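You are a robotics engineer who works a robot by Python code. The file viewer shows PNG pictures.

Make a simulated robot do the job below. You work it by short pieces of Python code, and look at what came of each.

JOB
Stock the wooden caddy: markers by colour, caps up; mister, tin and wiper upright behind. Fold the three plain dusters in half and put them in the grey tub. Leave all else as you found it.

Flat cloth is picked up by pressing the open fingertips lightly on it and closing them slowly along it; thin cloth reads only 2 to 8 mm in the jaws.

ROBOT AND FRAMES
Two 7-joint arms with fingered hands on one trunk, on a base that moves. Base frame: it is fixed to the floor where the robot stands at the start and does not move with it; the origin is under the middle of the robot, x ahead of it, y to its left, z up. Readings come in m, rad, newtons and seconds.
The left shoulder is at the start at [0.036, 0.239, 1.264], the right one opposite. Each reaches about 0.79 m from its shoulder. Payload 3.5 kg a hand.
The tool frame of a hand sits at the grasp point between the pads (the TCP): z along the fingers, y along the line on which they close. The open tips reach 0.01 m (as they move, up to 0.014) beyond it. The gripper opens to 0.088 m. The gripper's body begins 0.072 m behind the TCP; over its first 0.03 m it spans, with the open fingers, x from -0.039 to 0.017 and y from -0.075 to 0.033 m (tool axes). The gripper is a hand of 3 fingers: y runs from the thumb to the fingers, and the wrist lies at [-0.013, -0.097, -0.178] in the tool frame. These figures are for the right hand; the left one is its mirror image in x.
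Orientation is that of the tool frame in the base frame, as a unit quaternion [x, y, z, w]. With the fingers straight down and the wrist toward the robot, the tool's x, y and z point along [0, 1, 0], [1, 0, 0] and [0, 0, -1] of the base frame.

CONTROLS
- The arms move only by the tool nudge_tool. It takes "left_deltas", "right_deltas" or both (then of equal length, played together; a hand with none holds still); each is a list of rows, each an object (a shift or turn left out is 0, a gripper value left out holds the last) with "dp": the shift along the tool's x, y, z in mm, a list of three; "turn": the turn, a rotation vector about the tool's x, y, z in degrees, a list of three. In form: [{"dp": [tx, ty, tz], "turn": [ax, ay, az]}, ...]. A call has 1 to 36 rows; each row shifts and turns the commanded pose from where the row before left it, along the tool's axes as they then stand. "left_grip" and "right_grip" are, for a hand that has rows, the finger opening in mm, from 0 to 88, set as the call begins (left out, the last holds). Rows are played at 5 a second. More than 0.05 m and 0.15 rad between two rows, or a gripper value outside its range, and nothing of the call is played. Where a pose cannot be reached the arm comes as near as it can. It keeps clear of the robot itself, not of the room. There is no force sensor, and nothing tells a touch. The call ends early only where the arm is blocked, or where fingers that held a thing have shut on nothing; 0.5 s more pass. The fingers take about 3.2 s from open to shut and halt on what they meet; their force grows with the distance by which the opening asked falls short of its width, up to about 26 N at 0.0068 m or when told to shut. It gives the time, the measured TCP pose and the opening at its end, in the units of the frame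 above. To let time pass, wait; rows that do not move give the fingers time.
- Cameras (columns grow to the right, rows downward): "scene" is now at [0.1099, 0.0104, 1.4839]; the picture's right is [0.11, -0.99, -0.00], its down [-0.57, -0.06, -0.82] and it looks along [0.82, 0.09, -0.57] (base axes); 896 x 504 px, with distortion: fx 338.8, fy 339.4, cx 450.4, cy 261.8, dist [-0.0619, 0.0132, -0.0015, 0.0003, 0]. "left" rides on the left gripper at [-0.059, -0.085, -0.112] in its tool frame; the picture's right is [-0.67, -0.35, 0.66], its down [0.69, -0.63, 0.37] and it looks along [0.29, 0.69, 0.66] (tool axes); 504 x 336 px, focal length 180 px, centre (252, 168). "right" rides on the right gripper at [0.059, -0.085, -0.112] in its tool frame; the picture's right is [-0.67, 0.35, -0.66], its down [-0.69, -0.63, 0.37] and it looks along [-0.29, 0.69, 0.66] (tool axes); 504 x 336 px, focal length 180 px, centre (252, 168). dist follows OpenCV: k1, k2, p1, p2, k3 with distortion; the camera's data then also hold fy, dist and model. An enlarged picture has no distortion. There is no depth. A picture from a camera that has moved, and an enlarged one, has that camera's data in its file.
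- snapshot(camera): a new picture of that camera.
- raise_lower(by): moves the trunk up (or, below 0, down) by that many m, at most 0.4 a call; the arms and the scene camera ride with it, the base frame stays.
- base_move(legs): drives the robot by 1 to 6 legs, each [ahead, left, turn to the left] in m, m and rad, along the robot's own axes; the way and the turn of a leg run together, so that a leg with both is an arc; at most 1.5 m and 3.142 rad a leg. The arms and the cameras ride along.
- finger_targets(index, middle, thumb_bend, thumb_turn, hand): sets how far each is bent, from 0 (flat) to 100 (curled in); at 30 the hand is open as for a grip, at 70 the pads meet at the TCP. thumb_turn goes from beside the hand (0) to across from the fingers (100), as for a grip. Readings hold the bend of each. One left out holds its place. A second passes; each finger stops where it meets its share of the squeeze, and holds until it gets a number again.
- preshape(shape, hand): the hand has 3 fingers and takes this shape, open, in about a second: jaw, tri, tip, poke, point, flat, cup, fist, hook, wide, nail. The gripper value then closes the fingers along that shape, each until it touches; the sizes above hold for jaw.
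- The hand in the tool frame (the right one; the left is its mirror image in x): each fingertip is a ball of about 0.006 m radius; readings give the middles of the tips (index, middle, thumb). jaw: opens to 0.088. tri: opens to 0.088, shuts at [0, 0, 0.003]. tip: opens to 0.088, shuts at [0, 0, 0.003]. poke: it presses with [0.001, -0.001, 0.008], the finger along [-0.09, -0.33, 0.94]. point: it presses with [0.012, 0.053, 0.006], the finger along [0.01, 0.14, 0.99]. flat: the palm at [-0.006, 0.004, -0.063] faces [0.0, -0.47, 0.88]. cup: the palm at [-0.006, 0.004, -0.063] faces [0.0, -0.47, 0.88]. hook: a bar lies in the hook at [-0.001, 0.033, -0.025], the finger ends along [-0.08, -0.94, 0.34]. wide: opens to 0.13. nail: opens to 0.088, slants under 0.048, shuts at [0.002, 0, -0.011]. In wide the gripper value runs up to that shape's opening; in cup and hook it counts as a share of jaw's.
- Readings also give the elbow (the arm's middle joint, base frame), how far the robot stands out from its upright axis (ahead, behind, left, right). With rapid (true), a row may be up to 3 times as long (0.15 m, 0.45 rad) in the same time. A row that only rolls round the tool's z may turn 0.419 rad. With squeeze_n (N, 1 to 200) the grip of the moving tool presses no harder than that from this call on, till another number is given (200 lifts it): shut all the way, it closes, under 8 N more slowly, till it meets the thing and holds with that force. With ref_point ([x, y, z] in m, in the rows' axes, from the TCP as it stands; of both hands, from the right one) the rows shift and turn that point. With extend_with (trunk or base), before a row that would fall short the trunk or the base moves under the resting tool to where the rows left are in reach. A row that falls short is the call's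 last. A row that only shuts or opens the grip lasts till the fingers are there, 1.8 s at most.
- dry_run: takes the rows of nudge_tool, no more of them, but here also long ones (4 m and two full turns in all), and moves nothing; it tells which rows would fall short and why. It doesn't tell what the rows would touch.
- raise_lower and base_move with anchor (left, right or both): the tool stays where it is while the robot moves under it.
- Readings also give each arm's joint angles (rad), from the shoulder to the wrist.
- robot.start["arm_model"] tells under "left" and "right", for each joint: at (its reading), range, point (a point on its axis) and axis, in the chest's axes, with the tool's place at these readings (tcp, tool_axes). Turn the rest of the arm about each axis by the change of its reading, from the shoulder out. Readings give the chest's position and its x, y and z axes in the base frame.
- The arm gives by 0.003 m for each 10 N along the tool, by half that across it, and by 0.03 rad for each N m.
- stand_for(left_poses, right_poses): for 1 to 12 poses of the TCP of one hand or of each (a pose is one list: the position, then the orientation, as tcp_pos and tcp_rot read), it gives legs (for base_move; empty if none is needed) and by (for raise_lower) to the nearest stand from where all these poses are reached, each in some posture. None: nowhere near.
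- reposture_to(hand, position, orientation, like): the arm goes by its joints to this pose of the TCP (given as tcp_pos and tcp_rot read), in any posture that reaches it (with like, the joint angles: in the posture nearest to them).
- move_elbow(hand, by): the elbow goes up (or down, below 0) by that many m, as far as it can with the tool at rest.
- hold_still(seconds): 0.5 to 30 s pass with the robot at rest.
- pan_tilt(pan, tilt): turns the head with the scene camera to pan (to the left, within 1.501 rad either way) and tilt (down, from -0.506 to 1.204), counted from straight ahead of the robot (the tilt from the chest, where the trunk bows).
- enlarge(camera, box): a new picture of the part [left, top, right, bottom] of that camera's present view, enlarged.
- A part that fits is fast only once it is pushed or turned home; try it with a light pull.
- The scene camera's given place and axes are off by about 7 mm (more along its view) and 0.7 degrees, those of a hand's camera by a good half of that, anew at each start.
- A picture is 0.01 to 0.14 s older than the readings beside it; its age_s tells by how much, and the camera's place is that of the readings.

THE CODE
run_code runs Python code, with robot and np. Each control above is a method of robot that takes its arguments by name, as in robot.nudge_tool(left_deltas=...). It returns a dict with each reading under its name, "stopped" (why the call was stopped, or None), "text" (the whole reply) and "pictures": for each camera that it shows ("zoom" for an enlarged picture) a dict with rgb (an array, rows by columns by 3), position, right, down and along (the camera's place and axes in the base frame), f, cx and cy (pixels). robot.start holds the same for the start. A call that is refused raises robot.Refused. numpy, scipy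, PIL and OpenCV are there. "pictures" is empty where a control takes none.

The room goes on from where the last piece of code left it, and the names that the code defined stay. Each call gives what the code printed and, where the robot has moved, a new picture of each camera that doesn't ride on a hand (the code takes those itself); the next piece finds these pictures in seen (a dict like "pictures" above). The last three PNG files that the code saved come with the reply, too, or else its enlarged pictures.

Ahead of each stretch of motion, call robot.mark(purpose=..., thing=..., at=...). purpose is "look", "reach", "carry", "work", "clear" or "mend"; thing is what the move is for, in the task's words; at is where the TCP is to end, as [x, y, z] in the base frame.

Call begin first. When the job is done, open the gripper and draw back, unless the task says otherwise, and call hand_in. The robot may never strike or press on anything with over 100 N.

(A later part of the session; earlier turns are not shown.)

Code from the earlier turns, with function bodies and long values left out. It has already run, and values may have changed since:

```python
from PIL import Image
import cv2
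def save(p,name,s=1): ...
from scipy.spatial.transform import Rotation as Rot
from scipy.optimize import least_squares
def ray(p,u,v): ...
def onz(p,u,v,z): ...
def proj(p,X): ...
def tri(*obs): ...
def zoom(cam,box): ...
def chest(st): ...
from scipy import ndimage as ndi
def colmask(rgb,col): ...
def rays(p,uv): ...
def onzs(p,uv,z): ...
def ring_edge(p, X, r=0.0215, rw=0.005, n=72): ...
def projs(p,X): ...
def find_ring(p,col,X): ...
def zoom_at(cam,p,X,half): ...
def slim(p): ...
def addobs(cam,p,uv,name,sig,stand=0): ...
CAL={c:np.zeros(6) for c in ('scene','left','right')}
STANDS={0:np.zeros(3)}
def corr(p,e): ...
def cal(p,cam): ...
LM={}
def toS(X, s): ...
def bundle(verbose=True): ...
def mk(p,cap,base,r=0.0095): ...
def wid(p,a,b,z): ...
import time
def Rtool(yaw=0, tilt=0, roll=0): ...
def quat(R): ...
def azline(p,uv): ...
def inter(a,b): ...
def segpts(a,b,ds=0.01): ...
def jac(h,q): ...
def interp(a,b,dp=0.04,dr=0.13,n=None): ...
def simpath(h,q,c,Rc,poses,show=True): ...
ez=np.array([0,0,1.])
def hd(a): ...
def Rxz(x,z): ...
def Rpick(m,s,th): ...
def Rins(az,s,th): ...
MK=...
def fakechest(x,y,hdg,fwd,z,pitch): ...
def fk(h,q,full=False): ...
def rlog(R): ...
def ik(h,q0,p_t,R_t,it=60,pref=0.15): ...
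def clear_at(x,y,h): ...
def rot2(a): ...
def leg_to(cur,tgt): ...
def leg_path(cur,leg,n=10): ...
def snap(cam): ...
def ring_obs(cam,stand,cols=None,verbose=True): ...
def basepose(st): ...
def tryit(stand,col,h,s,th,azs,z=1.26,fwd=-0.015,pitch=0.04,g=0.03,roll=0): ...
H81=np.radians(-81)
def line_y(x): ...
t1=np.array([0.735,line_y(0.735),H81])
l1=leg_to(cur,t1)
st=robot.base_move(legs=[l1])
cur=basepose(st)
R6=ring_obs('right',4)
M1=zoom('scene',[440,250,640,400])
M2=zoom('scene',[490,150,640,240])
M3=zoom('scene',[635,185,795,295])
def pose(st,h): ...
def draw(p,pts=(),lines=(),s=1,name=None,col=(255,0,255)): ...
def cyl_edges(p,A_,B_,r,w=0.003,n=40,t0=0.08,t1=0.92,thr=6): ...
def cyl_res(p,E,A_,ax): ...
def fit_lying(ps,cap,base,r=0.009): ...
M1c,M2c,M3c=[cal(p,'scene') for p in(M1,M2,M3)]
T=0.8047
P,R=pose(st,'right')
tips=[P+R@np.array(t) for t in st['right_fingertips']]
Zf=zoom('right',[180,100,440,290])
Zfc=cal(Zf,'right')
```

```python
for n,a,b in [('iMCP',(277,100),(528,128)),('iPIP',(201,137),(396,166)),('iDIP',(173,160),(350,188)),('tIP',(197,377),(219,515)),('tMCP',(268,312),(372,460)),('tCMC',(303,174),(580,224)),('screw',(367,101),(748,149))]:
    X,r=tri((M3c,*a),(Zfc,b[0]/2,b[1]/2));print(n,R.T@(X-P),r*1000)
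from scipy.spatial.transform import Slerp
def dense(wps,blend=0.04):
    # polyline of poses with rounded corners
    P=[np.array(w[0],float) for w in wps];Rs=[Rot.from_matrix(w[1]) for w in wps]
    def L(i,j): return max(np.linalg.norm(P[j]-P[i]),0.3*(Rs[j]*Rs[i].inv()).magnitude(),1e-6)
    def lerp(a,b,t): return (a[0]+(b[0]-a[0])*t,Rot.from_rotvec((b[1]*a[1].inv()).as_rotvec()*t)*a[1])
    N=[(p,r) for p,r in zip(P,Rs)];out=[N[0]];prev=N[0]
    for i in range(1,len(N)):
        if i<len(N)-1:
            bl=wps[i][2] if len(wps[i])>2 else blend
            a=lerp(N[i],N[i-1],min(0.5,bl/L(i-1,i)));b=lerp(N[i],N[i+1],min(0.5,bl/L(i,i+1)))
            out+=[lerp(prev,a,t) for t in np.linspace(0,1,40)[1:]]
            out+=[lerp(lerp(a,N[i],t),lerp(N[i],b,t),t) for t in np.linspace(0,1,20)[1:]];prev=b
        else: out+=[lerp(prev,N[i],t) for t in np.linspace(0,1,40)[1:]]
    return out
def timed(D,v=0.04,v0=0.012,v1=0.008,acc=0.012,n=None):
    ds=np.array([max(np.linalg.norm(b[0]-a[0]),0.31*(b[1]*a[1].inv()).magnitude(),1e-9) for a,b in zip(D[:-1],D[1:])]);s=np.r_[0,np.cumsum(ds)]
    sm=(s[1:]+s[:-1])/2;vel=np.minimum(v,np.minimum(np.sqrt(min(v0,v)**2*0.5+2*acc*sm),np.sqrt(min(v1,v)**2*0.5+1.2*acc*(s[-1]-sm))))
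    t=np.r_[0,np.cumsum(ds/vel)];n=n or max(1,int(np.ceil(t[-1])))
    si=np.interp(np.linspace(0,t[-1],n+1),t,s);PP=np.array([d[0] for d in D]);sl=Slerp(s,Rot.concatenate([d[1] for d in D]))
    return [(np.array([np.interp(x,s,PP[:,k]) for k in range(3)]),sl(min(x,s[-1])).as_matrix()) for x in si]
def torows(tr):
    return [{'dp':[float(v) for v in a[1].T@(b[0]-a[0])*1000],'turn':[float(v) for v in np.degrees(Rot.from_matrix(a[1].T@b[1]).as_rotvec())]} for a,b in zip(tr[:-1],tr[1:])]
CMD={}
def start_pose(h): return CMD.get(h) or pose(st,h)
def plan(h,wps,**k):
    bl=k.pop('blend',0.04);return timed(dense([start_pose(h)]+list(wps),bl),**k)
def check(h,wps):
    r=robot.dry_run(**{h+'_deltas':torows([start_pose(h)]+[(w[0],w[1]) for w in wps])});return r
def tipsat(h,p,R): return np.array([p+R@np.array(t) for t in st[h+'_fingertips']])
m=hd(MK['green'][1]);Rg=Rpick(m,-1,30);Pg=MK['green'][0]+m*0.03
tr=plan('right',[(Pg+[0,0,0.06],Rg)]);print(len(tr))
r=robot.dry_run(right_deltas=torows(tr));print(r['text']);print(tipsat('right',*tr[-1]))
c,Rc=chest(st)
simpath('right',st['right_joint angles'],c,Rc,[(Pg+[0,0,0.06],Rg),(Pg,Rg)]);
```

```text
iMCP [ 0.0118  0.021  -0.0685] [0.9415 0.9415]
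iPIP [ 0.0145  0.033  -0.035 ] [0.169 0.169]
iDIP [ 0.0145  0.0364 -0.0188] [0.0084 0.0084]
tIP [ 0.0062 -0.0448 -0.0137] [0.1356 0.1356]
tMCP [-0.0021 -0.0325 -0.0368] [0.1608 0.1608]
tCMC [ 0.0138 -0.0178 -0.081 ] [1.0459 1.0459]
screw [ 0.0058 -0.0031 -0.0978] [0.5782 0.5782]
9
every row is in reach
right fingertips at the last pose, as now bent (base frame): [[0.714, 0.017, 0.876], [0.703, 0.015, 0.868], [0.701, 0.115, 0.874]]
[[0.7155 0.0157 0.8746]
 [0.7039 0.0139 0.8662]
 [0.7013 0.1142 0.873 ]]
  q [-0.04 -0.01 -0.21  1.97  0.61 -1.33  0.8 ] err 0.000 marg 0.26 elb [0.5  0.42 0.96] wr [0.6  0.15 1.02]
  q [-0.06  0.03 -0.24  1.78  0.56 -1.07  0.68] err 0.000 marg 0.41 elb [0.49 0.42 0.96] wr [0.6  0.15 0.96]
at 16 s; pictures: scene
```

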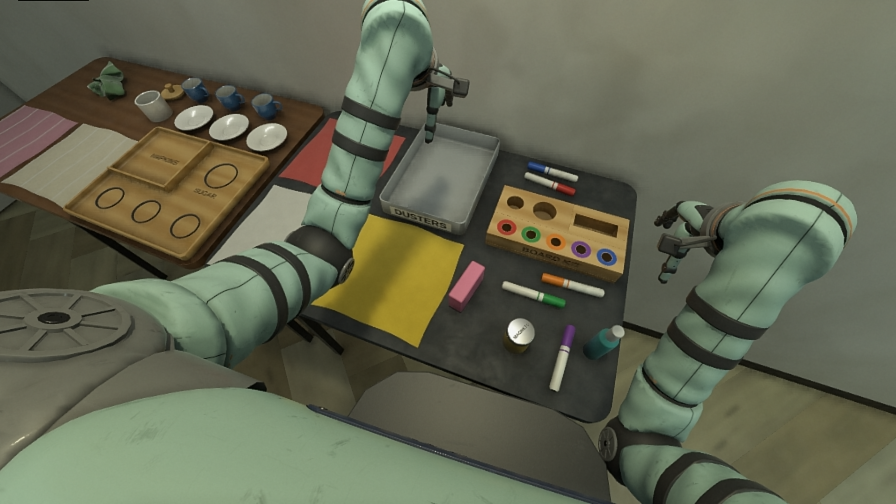

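```python
def run(tr_l=None,tr_r=None,lg=None,rg=None,**k):
    global st
    a={}
    rl=torows(tr_l) if tr_l else None;rr=torows(tr_r) if tr_r else None
    if rl and rr:
        n=max(len(rl),len(rr));rl+=[{'dp':[0,0,0]}]*(n-len(rl));rr+=[{'dp':[0,0,0]}]*(n-len(rr))
    if rl: a['left_deltas']=rl
    if rr: a['right_deltas']=rr
    if lg is not None: a['left_grip']=lg
    if rg is not None: a['right_grip']=rg
    st=robot.nudge_tool(**a,**k)
    print('t',st['time'],'rows',len(rl or rr),'stopped',st['stopped'],'chest',st['chest position'])
    for h,tr in(('left',tr_l),('right',tr_r)):
        if tr:
            p,R=pose(st,h);print(' ',h,p,'err mm',((p-tr[-1][0])*1000).round(1),'deg',np.degrees(rlog(R@tr[-1][1].T)).round(2),'w',st[h+'_width'],'elb',st[h+'_elbow'],'q',st[h+'_joint angles'])
    extra=[l for l in st['text'].split('\n') if l.split(':')[0] not in robot.start and l.strip()]
    if extra: print('  !',extra)
    return st
def dry(h,tr):
    r=robot.dry_run(**{h+'_deltas':torows(tr)});t=r['text'].split('\n')[0]
    if 'every row' not in t: print('DRY',h,t)
    return 'every row' in t
TH=25
m=hd(MK['orange'][1]);Ro=Rpick(m,1,TH);Po=MK['orange'][0]+m*0.031;Po[2]=T+0.015
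c,Rc=chest(st)
simpath('left',st['left_joint angles'],c,Rc,[(Po+[0.02,0,0.1],Ro),(Po+[0,0,0.04],Ro),(Po,Ro)])
tr=plan('left',[(Po+[0.02,0,0.11],Ro),(Po+[0,0,0.04],Ro)],blend=0.07)
if dry('left',tr):
    robot.mark(purpose='reach',thing='orange marker',at=list(Po))
    run(tr_l=tr,lg=38);print(st['left_fingertips'])
    L7=ring_obs('left',4);S7=ring_obs('scene',4);save(L7,'L7.png',2)
```

```text
q [ 0.43 -0.07 -0.57  1.64  0.44 -1.45  1.29] err 0.000 marg 0.33 elb [0.94 0.35 0.99] wr [0.79 0.12 1.08]
  q [ 0.43 -0.06 -0.67  1.44  0.32 -1.21  1.3 ] err 0.000 marg 0.34 elb [0.94 0.35 0.99] wr [0.77 0.12 1.02]
  q [ 0.44 -0.05 -0.71  1.31  0.26 -1.05  1.31] err 0.000 marg 0.35 elb [0.95 0.35 0.99] wr [0.77 0.12 0.98]
t 19.7 rows 13 stopped None chest [0.7232, 0.4919, 1.26]
  left [0.6969 0.0169 0.8609] err mm [-1.5  0.8  1.2] deg [ 0.07 -0.12  0.02] w 0.039 elb [0.993, 0.307, 1.016] q [0.621, 0.136, -0.944, 1.475, 0.443, -1.213, 1.649]
  ! ["left joints allow a turn about the tool's z of: [2.094, -0.524]"]
[[-0.0046, 0.025, 0.0032], [0.009, 0.0254, 0.0031], [0.0006, -0.0267, 0.0026]]
left [('purple', array([0.5, 0.4]), np.int64(58)), ('blue', array([0.8, 0.6]), np.int64(72))]
scene [('red', array([-0.1, -0.2]), np.int64(61)), ('blue', array([0.2, 0.1]), np.int64(72))]
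at 20 s; pictures: scene, L7.png
```

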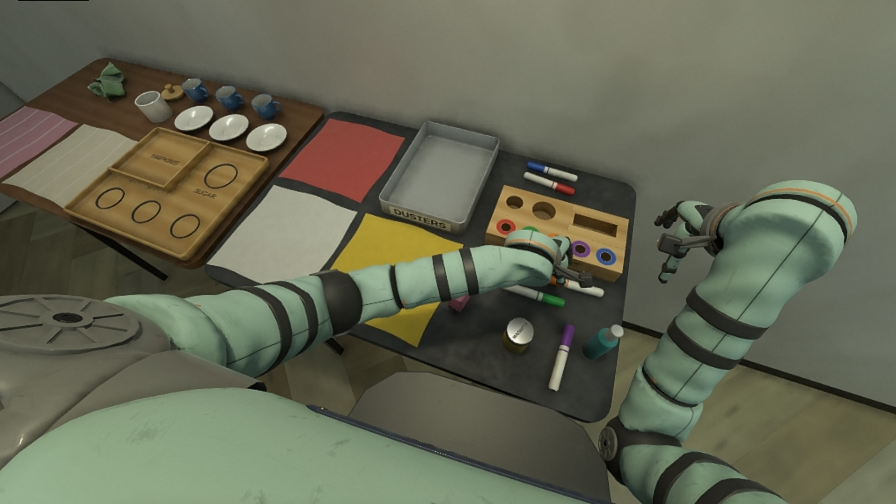

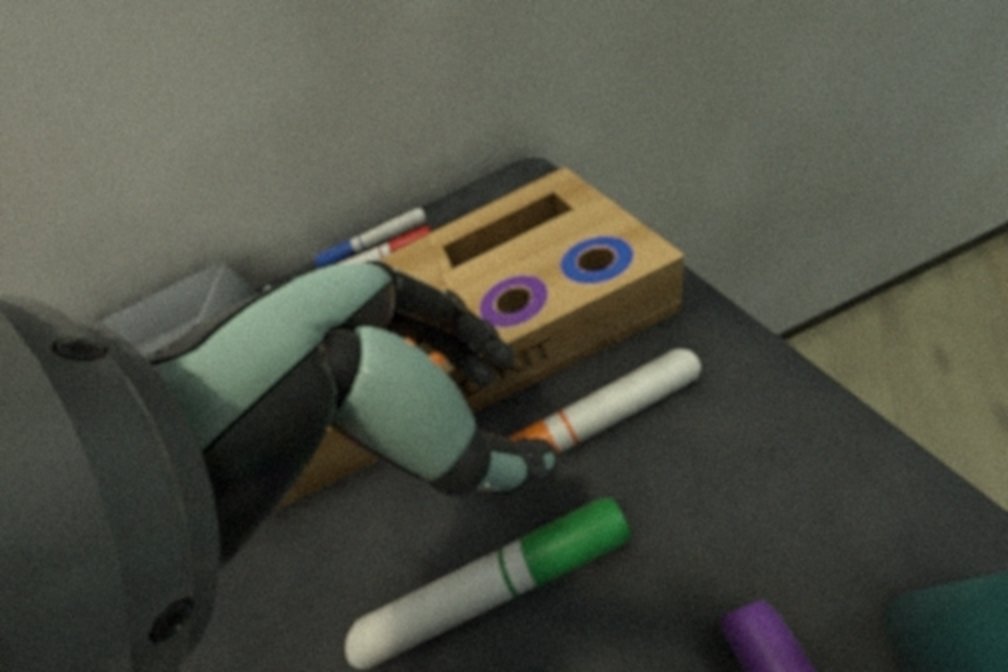

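```python
bundle(False);print(CAL,STANDS[4],LM['ring_orange'])
N1=zoom('left',[160,160,400,336]);N1c=cal(N1,'left');M1c=cal(M1,'scene');R6z=zoom_at('right',cal(R6,'right'),np.array([0.7,0.02,0.81]),60);R6c=cal(R6z,'right')
for col in('orange','green'):
    c0,a=MK[col];m=hd(a)
    print(col,fit_lying([M1c,N1c],c0+m*0.065,c0-m*0.065),fit_lying([N1c],c0+m*0.065,c0-m*0.065)[:3])
ls=[]
for col in('orange','green'):
    c0,a=MK[col];m=hd(a);ls.append((c0+m*0.065,c0-m*0.065))
draw(N1c,[l[1] for l in ls],ls,2,'a.png')
print('caddy corner',tri((M1c,719,78),(cal(L7,'left'),683/2,257/2)),tri((M1c,691,109),(cal(L7,'left'),682/2,303/2)))
```

```text
{'scene': array([-0.002 ,  0.0035,  0.0027, -0.0032,  0.0142,  0.0042]), 'left': array([ 0.0013, -0.0003, -0.0022,  0.0024,  0.0073,  0.0014]), 'right': array([-0.0016,  0.0014,  0.002 , -0.0016,  0.0023, -0.0013])} [0.0013 0.003  0.0018] [ 0.7311 -0.053   0.8493]
orange (array([0.6679, 0.0103, 0.8099]), np.float64(7.194613505000461), np.float64(0.009086245433947345), np.float64(0.00017586024609119073), np.float64(0.13)) (array([0.6677, 0.0122, 0.8137]), np.float64(7.144596083717885), np.float64(0.008955457519916974))
green (array([0.736 , 0.0651, 0.8091]), np.float64(-175.13463052689494), np.float64(0.009170531507799114), np.float64(0.00020989122228348353), np.float64(0.12999999999999998)) (array([0.7359, 0.0662, 0.8137]), np.float64(-175.10994050546051), np.float64(0.009023647262255644))
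caddy corner (array([ 0.5852, -0.0379,  0.845 ]), array([0.0003, 0.0003])) (array([ 0.5889, -0.029 ,  0.8179]), array([0.0007, 0.0007]))
at 20 s; pictures: a.png
```

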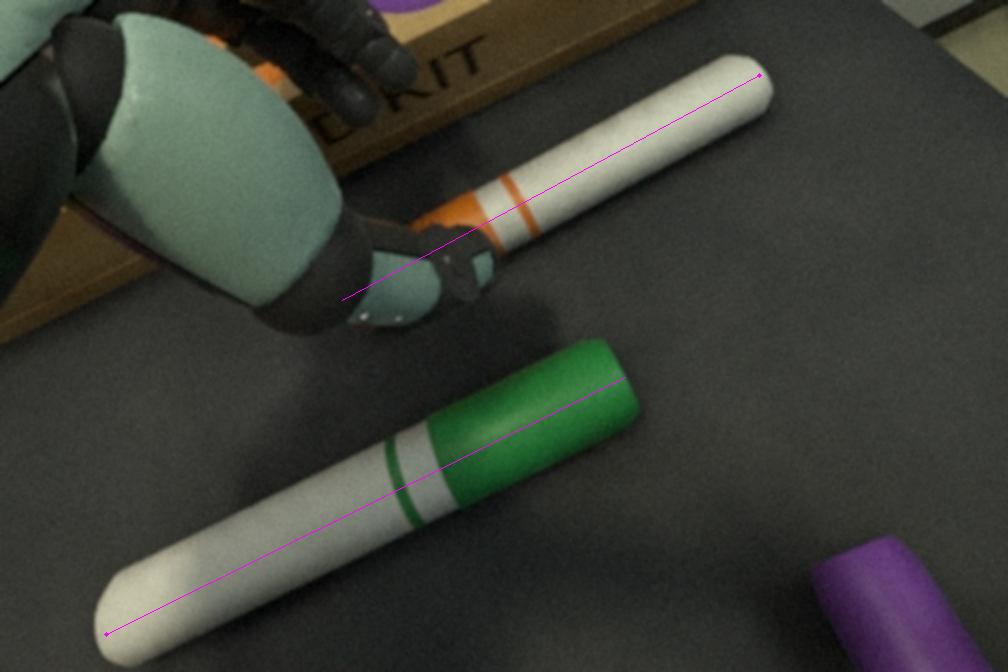

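```python
def cmd_off(h):
    r=robot.dry_run(**{h+'_deltas':[{'dp':[0,0,0]}]});t=np.array(r[h+' fingertips at the last pose, as now bent (base frame)'])
    return (t-tipsat(h,*pose(st,h))).mean(0)
print('cmd-meas',cmd_off('left')*1000)
Po=MK['orange'][0]+hd(MK['orange'][1])*0.031;Po[1]-=0.0007;Po[2]=0.8158
tr=plan('left',[(Po,Ro)],v=0.02,v1=0.005)
run(tr_l=tr);print(st['left_fingertips'],st['left_bend'])
N2=zoom('left',[170,150,380,290])
```

```text
cmd-meas [ 0.188  -0.0973  0.1661]
t 21.0 rows 4 stopped None chest [0.7226, 0.4991, 1.2601]
  left [0.6976 0.0204 0.8259] err mm [-0.8  5.  10.1] deg [-2.31 -0.61  0.32] w 0.0387 elb [0.989, 0.313, 1.012] q [0.602, 0.122, -1.0, 1.36, 0.304, -1.054, 1.67]
  ! ["left joints allow a turn about the tool's z of: [1.745, -0.524]"]
[[-0.0046, 0.025, 0.0032], [0.0088, 0.0236, 0.0033], [0.0006, -0.0267, 0.0026]] [53.0, 54.0, 50.0, 100.0]
at 21 s; pictures: scene, 171_zoom.png
```

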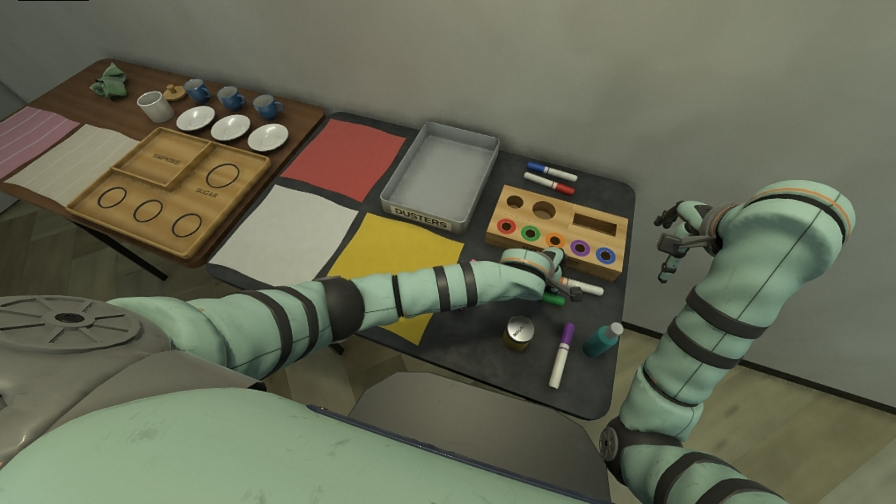

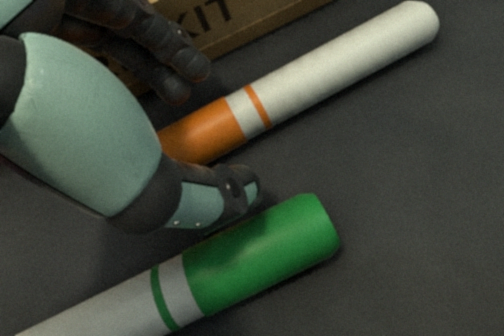

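```python
print(st['text'])
R8=snap('right');Zr=zoom_at('right',cal(R8,'right'),np.array([0.71,0.0,0.86]),45)
S8=snap('scene');S8c=cal(S8,'scene')
Zs=zoom('scene',[480,200,640,310]);Zsc=cal(Zs,'scene')
for k in('red','green','purple','blue'):
    X=toS(LM['ring_'+k],STANDS[4]);r=find_ring(Zsc,k,X);print(k,None if r is None else (r[0]-X)*1000)
save(Zr,'a.png',2);save(Zs,'b.png')
```

```text
time: 21.0
left_tcp_pos: [0.6976, 0.0204, 0.8259]
left_tcp_rot: [0.975, 0.059, -0.212, 0.034]
left_width: 0.0387
left_shape: jaw
left_bend: [53.0, 54.0, 50.0, 100.0]
left_fingertips: [[-0.0046, 0.025, 0.0032], [0.0088, 0.0236, 0.0033], [0.0006, -0.0267, 0.0026]]
left_joint angles: [0.602, 0.122, -1.0, 1.36, 0.304, -1.054, 1.67]
left_elbow: [0.989, 0.313, 1.012]
right_tcp_pos: [0.5926, 0.0333, 1.0322]
right_tcp_rot: [0.997, 0.078, 0.0, 0.002]
right_width: 0.0877
right_shape: jaw
right_bend: [30.0, 30.0, 30.0, 97.0]
right_fingertips: [[0.005, 0.0496, 0.0019], [-0.0093, 0.0504, 0.0033], [-0.0005, -0.0498, 0.0005]]
right_joint angles: [0.374, -0.122, 0.082, 2.269, 0.824, -2.491, 0.902]
right_elbow: [0.554, 0.302, 0.985]
left joints allow a turn about the tool's z of: [1.745, -0.524]
trunk travel left (down, up): [-0.335, 0.119]
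robot x, y, heading: [0.7281, 0.476, -1.415]
stands out: [0.5, 0.25, 0.31, 0.3]
chest position: [0.7226, 0.4991, 1.2601]
chest axes: [[0.1544, -0.9874, -0.0355], [0.988, 0.1545, -0.0001], [0.0056, -0.0351, 0.9994]]
head pan, tilt: [0.3, 1.002]
red [ 0.2865 -0.3589  0.    ]
green [ 0.2588 -0.276   0.    ]
purple [ 0.2416 -0.1404  0.    ]
blue [ 0.2167 -0.0929  0.    ]
at 21 s; pictures: a.png, b.png
```

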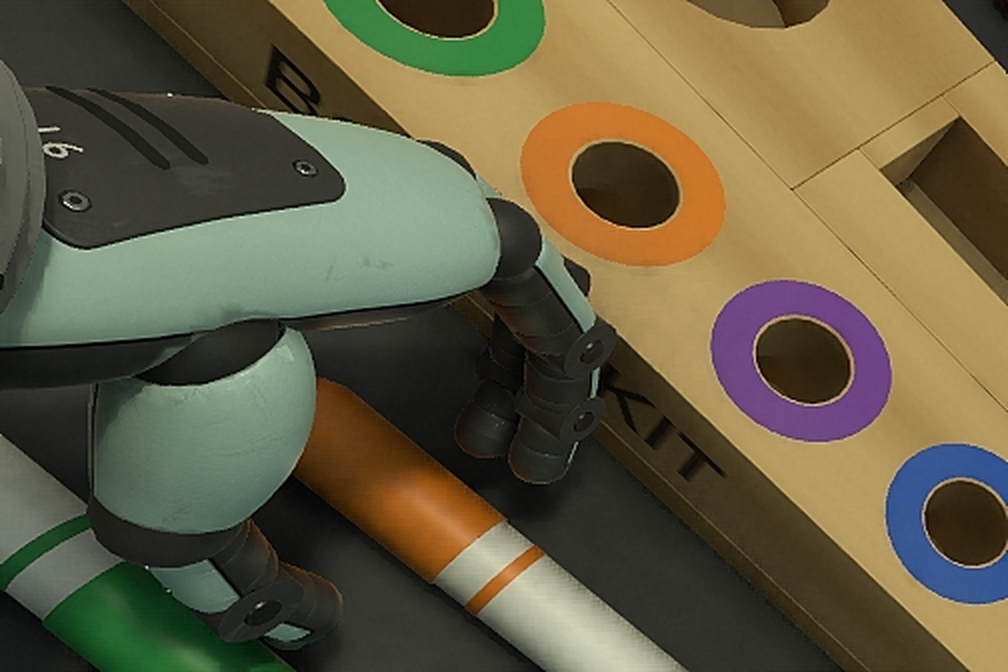

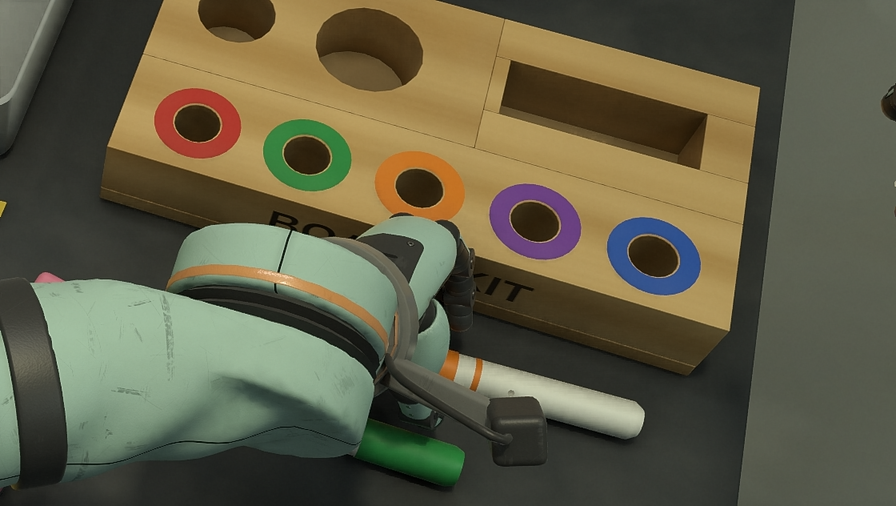

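```python
Zrc=cal(Zr,'right');P,R=pose(st,'left')
def on_tool_x(p,u,v,x,P,R):
    o,d=ray(p,u,v);o=R.T@(o-P);d=R.T@d;return o+d*(x-o[0])/d[0]
for n,uv,x in [('iPIP hub',(590,349),-0.0145),('iPIP out',(613,345),-0.0145),('iDIP hub',(582,419),-0.013),('iMCP',(515,238),-0.012),('mPIP out',(590,270),0.005),('mPIP out',(590,270),0.018),('tIP hub',(263,612),-0.007),('itip',(538,455),-0.0046),('mtip',(485,428),0.009)]:
    print(n,on_tool_x(Zrc,uv[0]/2,uv[1]/2,x,P,R))
TOP=LM['ring_orange'][2]
e=[onz(Zrc,u/2,v/2,TOP) for u,v in [(175,0),(640,365),(1007,660)]];print(e,[R.T@(x-P) for x in e])
for col in('orange','green'):
    c0,a=MK[col];m=hd(a);print(col,fit_lying([M1c,cal(N2,'left'),Zrc],c0+m*0.065,c0-m*0.065))
draw(Zrc,list(tipsat('left',P,R)),s=2,name='a.png')
```

```text
iPIP hub [-0.0145  0.0335 -0.0303]
iPIP out [-0.0145  0.0391 -0.0267]
iDIP hub [-0.013   0.0297 -0.0097]
iMCP [-0.012   0.0249 -0.0666]
mPIP out [ 0.005   0.0534 -0.0243]
mPIP out [ 0.018   0.0645 -0.0065]
tIP hub [-0.007  -0.0352 -0.0136]
itip [-0.0046  0.0242  0.0044]
mtip [0.009  0.0238 0.0054]
[array([ 0.7977, -0.0024,  0.8493]), array([ 0.696 , -0.0232,  0.8493]), array([ 0.5939, -0.0425,  0.8493])] [array([ 0.0784,  0.0365, -0.0602]), array([-0.0156,  0.0439, -0.0166]), array([-0.1097,  0.0499,  0.0269])]
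orange (array([0.6676, 0.0125, 0.8132]), np.float64(7.094410570485054), np.float64(0.009028108770173536), np.float64(0.0001814890150610409), np.float64(0.1299999999999999))
green (array([0.7358, 0.0671, 0.8132]), np.float64(-174.81752246911688), np.float64(0.009105152320521216), np.float64(0.0003421377394382981), np.float64(0.12999999999999987))
at 21 s; pictures: a.png
```

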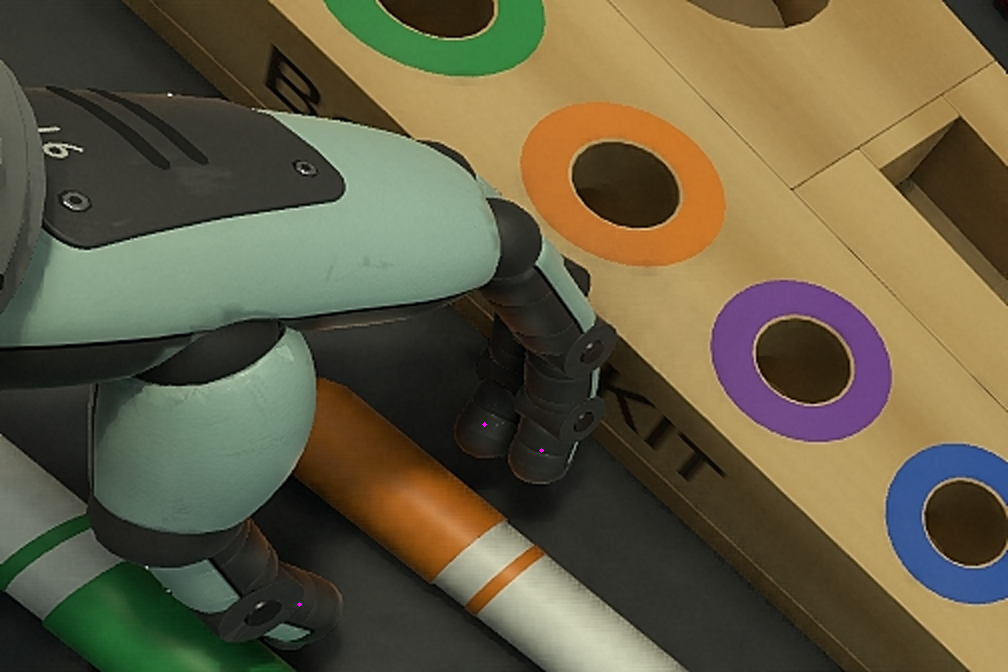

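```python
print('cmd-meas',cmd_off('left')*1000)
T=0.8042
MK['orange']=(np.array([0.6676,0.0125,T+0.009]),7.1);MK['green']=(np.array([0.7358,0.067,T+0.009]),-174.9)
def grasp_pose(col,s,th,roll=0,g=0.031,up=0.004,side=0):
    c0,a=MK[col];m=hd(a);c0=c0.copy();c0[2]=T+0.009;R=Rpick(m,s,th)
    ax=np.cross(R[:,1],ez)   # rolling about it lifts the fingers' side and lowers the thumb
    Rr=Rot.from_rotvec(ax*np.radians(roll)).as_matrix()
    return c0+m*g+Rr@(ez*up+R[:,1]*side),Rr@R
Po,Ro=grasp_pose('orange',1,22,14,up=0.0043,side=-0.001)
tp=np.array([[-0.0046,0.0195,0.0032],[0.009,0.02,0.0031],[0.0006,-0.021,0.0026],[0.012,0.046,-0.03]])
print(Po,'\n',Po+tp@Ro.T-[0,0,T])
robot.mark(purpose='mend',thing='orange marker',at=list(Po))
tr=plan('left',[(Po+[0,0.004,0.016],Ro)],v=0.025)
run(tr_l=tr,lg=28);print(st['left_fingertips'],st['left_bend'])
R8=snap('right');Zr=zoom_at('right',cal(R8,'right'),np.array([0.71,0.0,0.86]),45);save(Zr,'a.png',2)
```

```text
cmd-meas [ 0.9182 -5.3851 -9.7799]
[0.6981 0.0183 0.8171] 
 [[ 0.6951 -0.0014  0.0164]
 [ 0.7078 -0.0015  0.0117]
 [ 0.6953  0.0379  0.0053]
 [ 0.7251 -0.0176  0.0467]]
t 22.4 rows 5 stopped None chest [0.7232, 0.492, 1.2599]
  left [0.6997 0.017  0.8236] err mm [ 1.6 -5.3 -9.5] deg [ 2.17  0.43 -0.36] w 0.0272 elb [0.987, 0.33, 1.001] q [0.541, 0.117, -1.031, 1.388, 0.028, -1.012, 1.728]
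  ! ["left joints allow a turn about the tool's z of: [2.443, -0.349]"]
[[-0.0045, 0.02, 0.004], [0.0096, 0.02, 0.0029], [0.0001, -0.0217, 0.0021]] [57.0, 57.0, 58.0, 100.0]
at 22 s; pictures: scene, a.png
```

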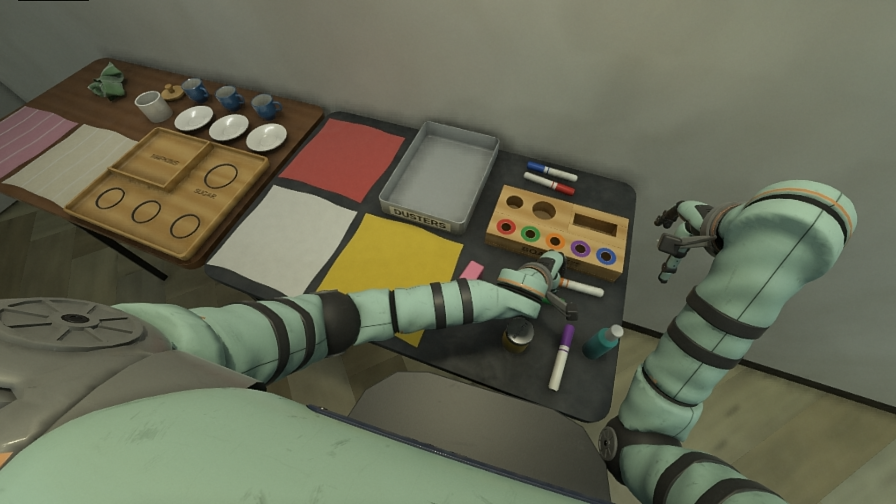

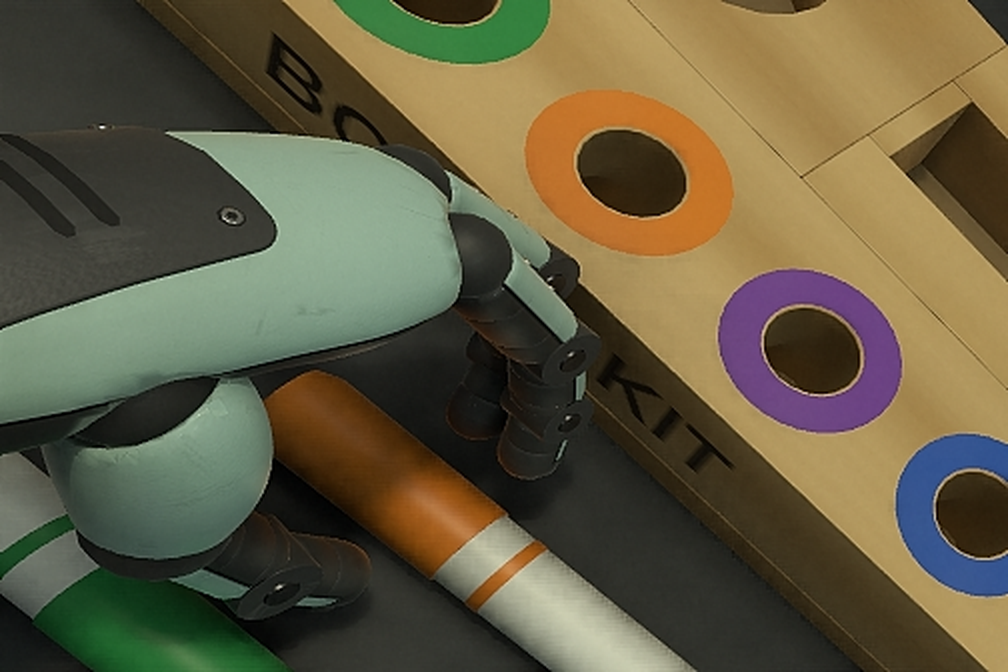

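```python
def get_cmd(h):
    key=h+' fingertips at the last pose, as now bent (base frame)';ft=np.array(st[h+'_fingertips']);A_=[];B_=[]
    for d in ([1300.3,0.2,0],[-1300.7,0.4,0.3],[0.5,1300.1,0.6],[0.1,-1300.6,0.8],[0.3,0.9,1300.4],[0.8,0.1,-1300.2]):
        t=np.array(robot.dry_run(**{h+'_deltas':[{'dp':d}]})[key]);A_.append(ft+np.array(d)/1000);B_.append(t)
    A_=np.vstack(A_);B_=np.vstack(B_);R=Rot.align_vectors(B_-B_.mean(0),A_-A_.mean(0))[0].as_matrix()
    return B_.mean(0)-R@A_.mean(0),R
def sync(*hs):
    for h in hs or('left','right'):
        CMD[h]=get_cmd(h);p,R=pose(st,h);print(h,'cmd-meas mm',((CMD[h][0]-p)*1000).round(1),'deg',np.degrees(rlog(CMD[h][1]@R.T)).round(2))
t=time.time();sync();print(time.time()-t)
Zrc=cal(Zr,'right');P,R=pose(st,'left');J={}
for n,uv,x in [('iPIP',(570,359),-0.0145),('mPIP',(560,277),0.005),('mPIP out',(580,266),0.005),('tIP',(283,596),-0.007)]:
    J[n]=on_tool_x(Zrc,uv[0]/2,uv[1]/2,x,P,R);print(n,J[n],P+R@J[n])
def clear_orange(P,R):
    e0=np.array([0.696,-0.0232,0.8493]);en=np.array([-np.sin(0.091),np.cos(0.091),0]);out=[]
    for x in(0.005,0.02):
        X=P+R@np.array([x,J['mPIP'][1],J['mPIP'][2]])-e0;a,b=X@en,X[2];out.append((np.hypot(a,b) if b>0 else a)-0.007)
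    X=P+R@np.array([0,J['tIP'][1],J['tIP'][2]])-MK['green'][0];out.append(np.linalg.norm(np.cross(X,hd(MK['green'][1])))-0.017)
    return (np.array(out)*1000).round(1),((tipsat('left',P,R)[:,2]-T-0.006)*1000).round(1)
print('now',clear_orange(P,R))
for roll in(8,10,12,14):
  for up,side in[(0.0045,0),(0.006,0),(0.006,-0.002)]:
    print(roll,up,side,clear_orange(*grasp_pose('orange',1,22,roll,up=up,side=side)))
```

```text
left cmd-meas mm [-0.7 -0.1 -0.2] deg [0.04 0.19 0.02]
right cmd-meas mm [0.6 1.5 1.6] deg [-0.09 -0.   -0.07]
4.686928749084473
iPIP [-0.0145  0.0299 -0.0294] [ 0.7001 -0.0057  0.8617]
mPIP [ 0.005   0.0441 -0.0236] [ 0.7178 -0.0202  0.8522]
mPIP out [ 0.005   0.0488 -0.0227] [ 0.718  -0.025   0.8523]
tIP [-0.007  -0.0306 -0.012 ] [0.6939 0.0493 0.8308]
now (array([-3.9, -6.7,  3.7]), array([15.5, 11.3,  7. ]))
8 0.0045 0 (array([-7.6, -7.9,  1.4]), array([8.2, 4. , 2.5]))
8 0.006 0 (array([-7.4, -7.7,  2.2]), array([9.7, 5.5, 4. ]))
8 0.006 -0.002 (array([-5.4, -5.7,  0.5]), array([9.4, 5.2, 3.7]))
10 0.0045 0 (array([-6.5, -7. ,  0.4]), array([8.9, 4.7, 1.7]))
10 0.006 0 (array([-6.3, -6.8,  1.1]), array([10.4,  6.2,  3.2]))
10 0.006 -0.002 (array([-4.3, -4.8, -0.6]), array([10. ,  5.8,  2.8]))
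12 0.0045 0 (array([-5.4, -6.1, -0.5]), array([9.6, 5.4, 0.9]))
12 0.006 0 (array([-5.1, -5.8,  0.1]), array([11. ,  6.9,  2.4]))
12 0.006 -0.002 (array([-3.1, -3.8, -1.7]), array([10.6,  6.5,  2. ]))
14 0.0045 0 (array([-4.2, -5.1, -1.4]), array([10.2,  6.1,  0.2]))
14 0.006 0 (array([-3.8, -4.7, -0.9]), array([11.7,  7.6,  1.6]))
14 0.006 -0.002 (array([-1.9, -2.8, -2.8]), array([11.2,  7.1,  1.2]))
at 22 s; pictures: scene
```

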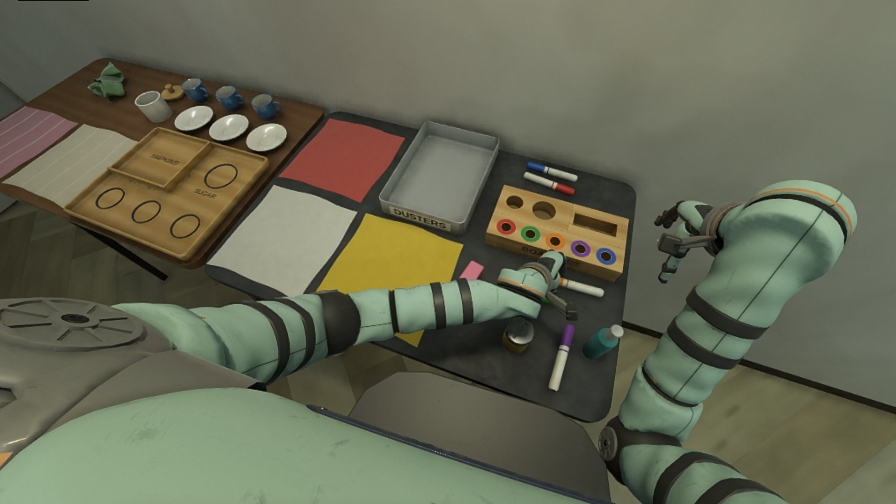

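```python
J['mPIP']=np.array([0.01,0.0355,-0.032])
print('now',clear_orange(P,R))
for roll in(8,10,12,14):
  for up,side in[(0.0045,0),(0.0055,0),(0.0055,-0.001)]:
    print(roll,up,side,clear_orange(*grasp_pose('orange',1,22,roll,up=up,side=side)))
```

```text
now (array([7.1, 3.8, 3.7]), array([15.5, 11.3,  7. ]))
8 0.0045 0 (array([2.1, 1.7, 1.4]), array([8.2, 4. , 2.5]))
8 0.0055 0 (array([2.4, 1.9, 1.9]), array([9.2, 5. , 3.5]))
8 0.0055 -0.001 (array([3.3, 2.9, 1. ]), array([9.1, 4.9, 3.3]))
10 0.0045 0 (array([3.5, 2.8, 0.4]), array([8.9, 4.7, 1.7]))
10 0.0055 0 (array([3.9, 3. , 0.8]), array([9.9, 5.7, 2.7]))
10 0.0055 -0.001 (array([ 4.8,  4. , -0. ]), array([9.7, 5.5, 2.5]))
12 0.0045 0 (array([ 5.1,  4. , -0.5]), array([9.6, 5.4, 0.9]))
12 0.0055 0 (array([ 5.5,  4.2, -0.1]), array([10.6,  6.4,  1.9]))
12 0.0055 -0.001 (array([ 6.4,  5.2, -1.1]), array([10.4,  6.2,  1.7]))
14 0.0045 0 (array([ 6.6,  5.2, -1.4]), array([10.2,  6.1,  0.2]))
14 0.0055 0 (array([ 7.2,  5.4, -1.1]), array([11.2,  7.1,  1.2]))
14 0.0055 -0.001 (array([ 8. ,  6.4, -2. ]), array([11. ,  6.8,  0.9]))
at 22 s; pictures: none, as the robot has not moved
```

```python
_run=run
def run(tr_l=None,tr_r=None,lg=None,rg=None,**k):
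    s=_run(tr_l,tr_r,lg,rg,**k)
    for h,tr in(('left',tr_l),('right',tr_r)):
        if tr:
            CMD[h]=tr[-1]
            if s['stopped'] or np.linalg.norm(pose(s,h)[0]-tr[-1][0])>0.004: sync(h)
    return s
def grip(h,w,**k):
    global st
    st=robot.nudge_tool(**{h+'_deltas':[{'dp':[0,0,0]}],h+'_grip':w},**k)
    print('grip',h,'t',st['time'],'stopped',st['stopped'],'w',st[h+'_width'],'tips',st[h+'_fingertips'],'off',((pose(st,h)[0]-CMD[h][0])*1000).round(1))
Po,Ro=grasp_pose('orange',1,22,10,up=0.004)
robot.mark(purpose='reach',thing='orange marker',at=list(Po))
run(tr_l=plan('left',[(Po,Ro)],v=0.005));print(st['left_fingertips'])
if np.linalg.norm(pose(st,'left')[0]-Po)<0.0025: grip('left',0,squeeze_n=12)
R8=snap('right');Zr=zoom_at('right',cal(R8,'right'),np.array([0.70,0.01,0.84]),45);save(Zr,'a.png',2)
```

```text
t 23.1 rows 2 stopped None chest [0.7231, 0.492, 1.2599]
  left [0.699  0.0168 0.8168] err mm [ 0.7 -0.2 -0.3] deg [-0.07 -0.15  0.15] w 0.0272 elb [0.983, 0.328, 1.002] q [0.548, 0.103, -1.026, 1.356, 0.056, -1.018, 1.721]
  ! ["left joints allow a turn about the tool's z of: [2.269, -0.349]"]
[[-0.0045, 0.02, 0.004], [0.0096, 0.02, 0.0029], [0.0001, -0.0217, 0.0021]]
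grip left t 24.6 stopped None w 0.0106 tips [[-0.005, 0.0095, 0.0042], [0.0094, 0.012, 0.0028], [-0.0002, -0.0129, 0.0014]] off [ 0.7 -0.3  0.8]
at 25 s; pictures: scene, a.png
```

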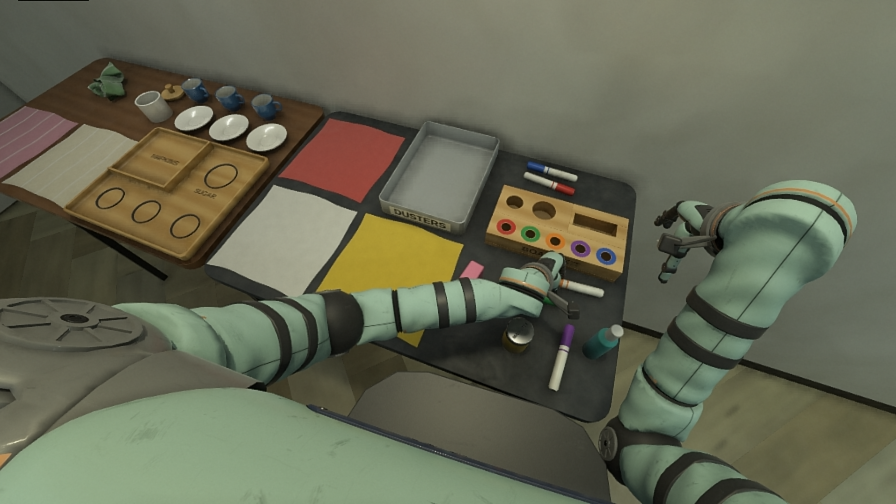

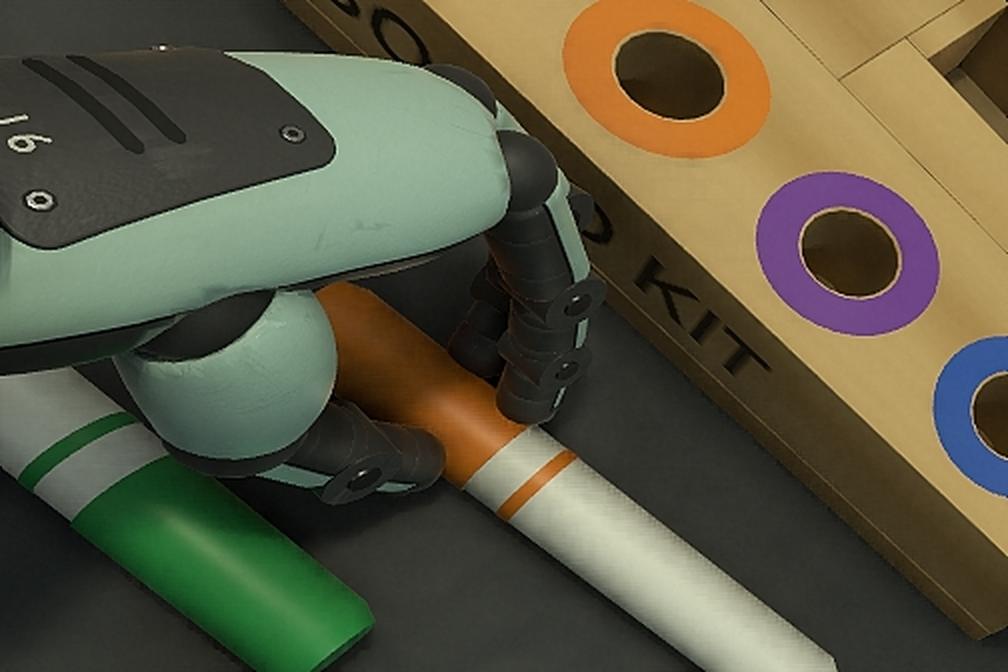

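```python
def fit_cyl(ps,A_,B_,r=0.009,ws=(0.004,0.002,0.0012),t0=0.05,t1=0.6,prior=0.02,thr=5):
    # A_=base end, B_=cap end; free in 4 dof
    for w in ws:
        Es=[cyl_edges(p,A_,B_,r,w,40,t0,t1,thr) for p in ps];ax0=(B_-A_)/np.linalg.norm(B_-A_)
        u=np.cross(ax0,[0.3,0.5,0.8]);u/=np.linalg.norm(u);v=np.cross(ax0,u)
        def AB(x): return A_+u*x[0]+v*x[1],B_+u*x[2]+v*x[3]
        def res(x):
            a,b=AB(x);ax=(b-a)/np.linalg.norm(b-a)
            return np.concatenate([cyl_res(p,E,a,ax)-r for p,E in zip(ps,Es) if E]+[x*prior])
        f=least_squares(res,np.zeros(4),loss='cauchy',f_scale=0.0003,x_scale=1e-3);A_,B_=AB(f.x)
    ax=(B_-A_)/np.linalg.norm(B_-A_)
    return A_,B_,[(len(E),round(1000*float(np.median(np.abs(cyl_res(p,E,A_,ax)-r))),2)) if E else 0 for p,E in zip(ps,Es)]
N3=zoom('left',[190,130,400,270]);N3c=cal(N3,'left');Zrc=cal(Zr,'right');Zs=cal(zoom('scene',[520,240,640,320]),'scene')
c0,a=MK['orange'];m=hd(a)
A_,B_,info=fit_cyl([N3c,Zrc,Zs],c0-m*0.065,c0+m*0.065);print(A_,B_,info)
P,R=pose(st,'left');print('tool frame',R.T@(A_-P),R.T@(B_-P))
ax=(B_-A_)/0.13;yv=R[:,1];uv_=np.cross(yv,ax);uv_*=np.sign(uv_[2])
for t in tipsat('left',P,R): d=t-A_;print('along %.1f  y %.1f  up %.1f  dist %.1f'%(d@ax*1000,d@yv*1000,d@uv_*1000,1000*np.linalg.norm(np.cross(d,ax))))
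draw(N3c,list(tipsat('left',P,R)),[(A_,B_)],2,'a.png');
```

```text
[0.6032 0.0036 0.8108] [0.7318 0.0233 0.8116] [(80, 0.09), (69, 0.08), (80, 0.23)]
tool frame [-0.0871 -0.0003  0.0426] [ 0.0331 -0.0035 -0.007 ]
along 90.3  y 9.8  up 4.2  dist 12.7
along 104.1  y 12.3  up -0.0  dist 14.8
along 96.4  y -12.6  up 4.9  dist 11.4
at 25 s; pictures: a.png
```

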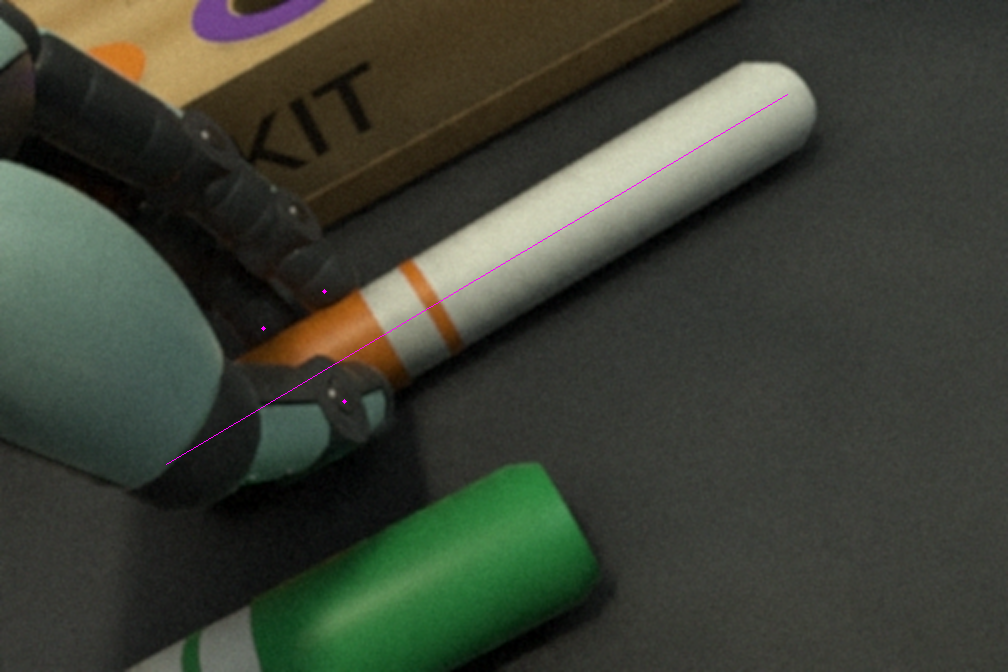

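```python
T=0.8025
def hole(col): return toS(LM['ring_'+col],STANDS[4])
def R_for_axis(mt,az):
    # tool orientation that stands the in-hand axis mt upright, with the fingers' heading az
    mt=mt/np.linalg.norm(mt);zt=np.array([0,0,1.]);e1=zt-mt*(zt@mt);e1/=np.linalg.norm(e1)
    return np.stack([hd(az),np.cross(ez,hd(az)),ez],1)@np.stack([e1,np.cross(mt,e1),mt],1).T
INH={}
P,R=pose(st,'left');INH['left']=(R.T@(A_-P),R.T@(B_-P))
def over(h,X,dz,az):
    a,b=INH[h];R=R_for_axis(b-a,az);return X+[0,0,dz]-R@a,R
def lowest(h,tr): return np.array([p+R@INH[h][0] for p,R in tr])
AZ=-110
Ph,Rh=over('left',hole('orange'),0.014,AZ)
P0,R0_=CMD['left']
tr=plan('left',[(P0+[0,0.006,0.085],R0_,0.05),(Ph+[0,0.005,0.025],Rh,0.02),(Ph,Rh)],v0=0.006)
print(len(tr));print(lowest('left',tr)[::2])
if dry('left',tr):
    robot.mark(purpose='carry',thing='orange marker',at=list(Ph))
    run(tr_l=tr)
    save(snap('left'),'a.png',2);save(snap('right'),'b.png',2)
```

```text
25
[[ 0.6024  0.0042  0.8103]
 [ 0.6024  0.0063  0.841 ]
 [ 0.6042  0.0136  0.8932]
 [ 0.6104  0.0194  0.8903]
 [ 0.6202  0.0225  0.8855]
 [ 0.6332  0.0225  0.8807]
 [ 0.6487  0.019   0.8766]
 [ 0.6661  0.0117  0.874 ]
 [ 0.6845  0.0007  0.8737]
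 [ 0.703  -0.0137  0.8763]
 [ 0.7201 -0.0304  0.8818]
 [ 0.731  -0.0437  0.8852]
 [ 0.7325 -0.0501  0.8633]]
t 26.5 rows 24 stopped stopped in row 9 (left hand): the held thing left the tool; the commanded pose is now the measured one chest [0.7236, 0.4919, 1.2606]
  left [0.708  0.0064 0.9246] err mm [-24.1  49.8 -35.4] deg [53.36 51.56 60.61] w 0.0 elb [1.042, 0.284, 1.045] q [0.738, 0.316, -1.152, 1.695, 0.112, -1.077, 1.379]
  ! ["left joints allow a turn about the tool's z of: [2.618, -0.698]", 'stopped in row 9 (left hand): the held thing left the tool; the commanded pose is now the measured one']
left cmd-meas mm [-0.8  0.5 -0.1] deg [-0.03  0.    0.04]
at 26 s; pictures: scene, a.png, b.png
```

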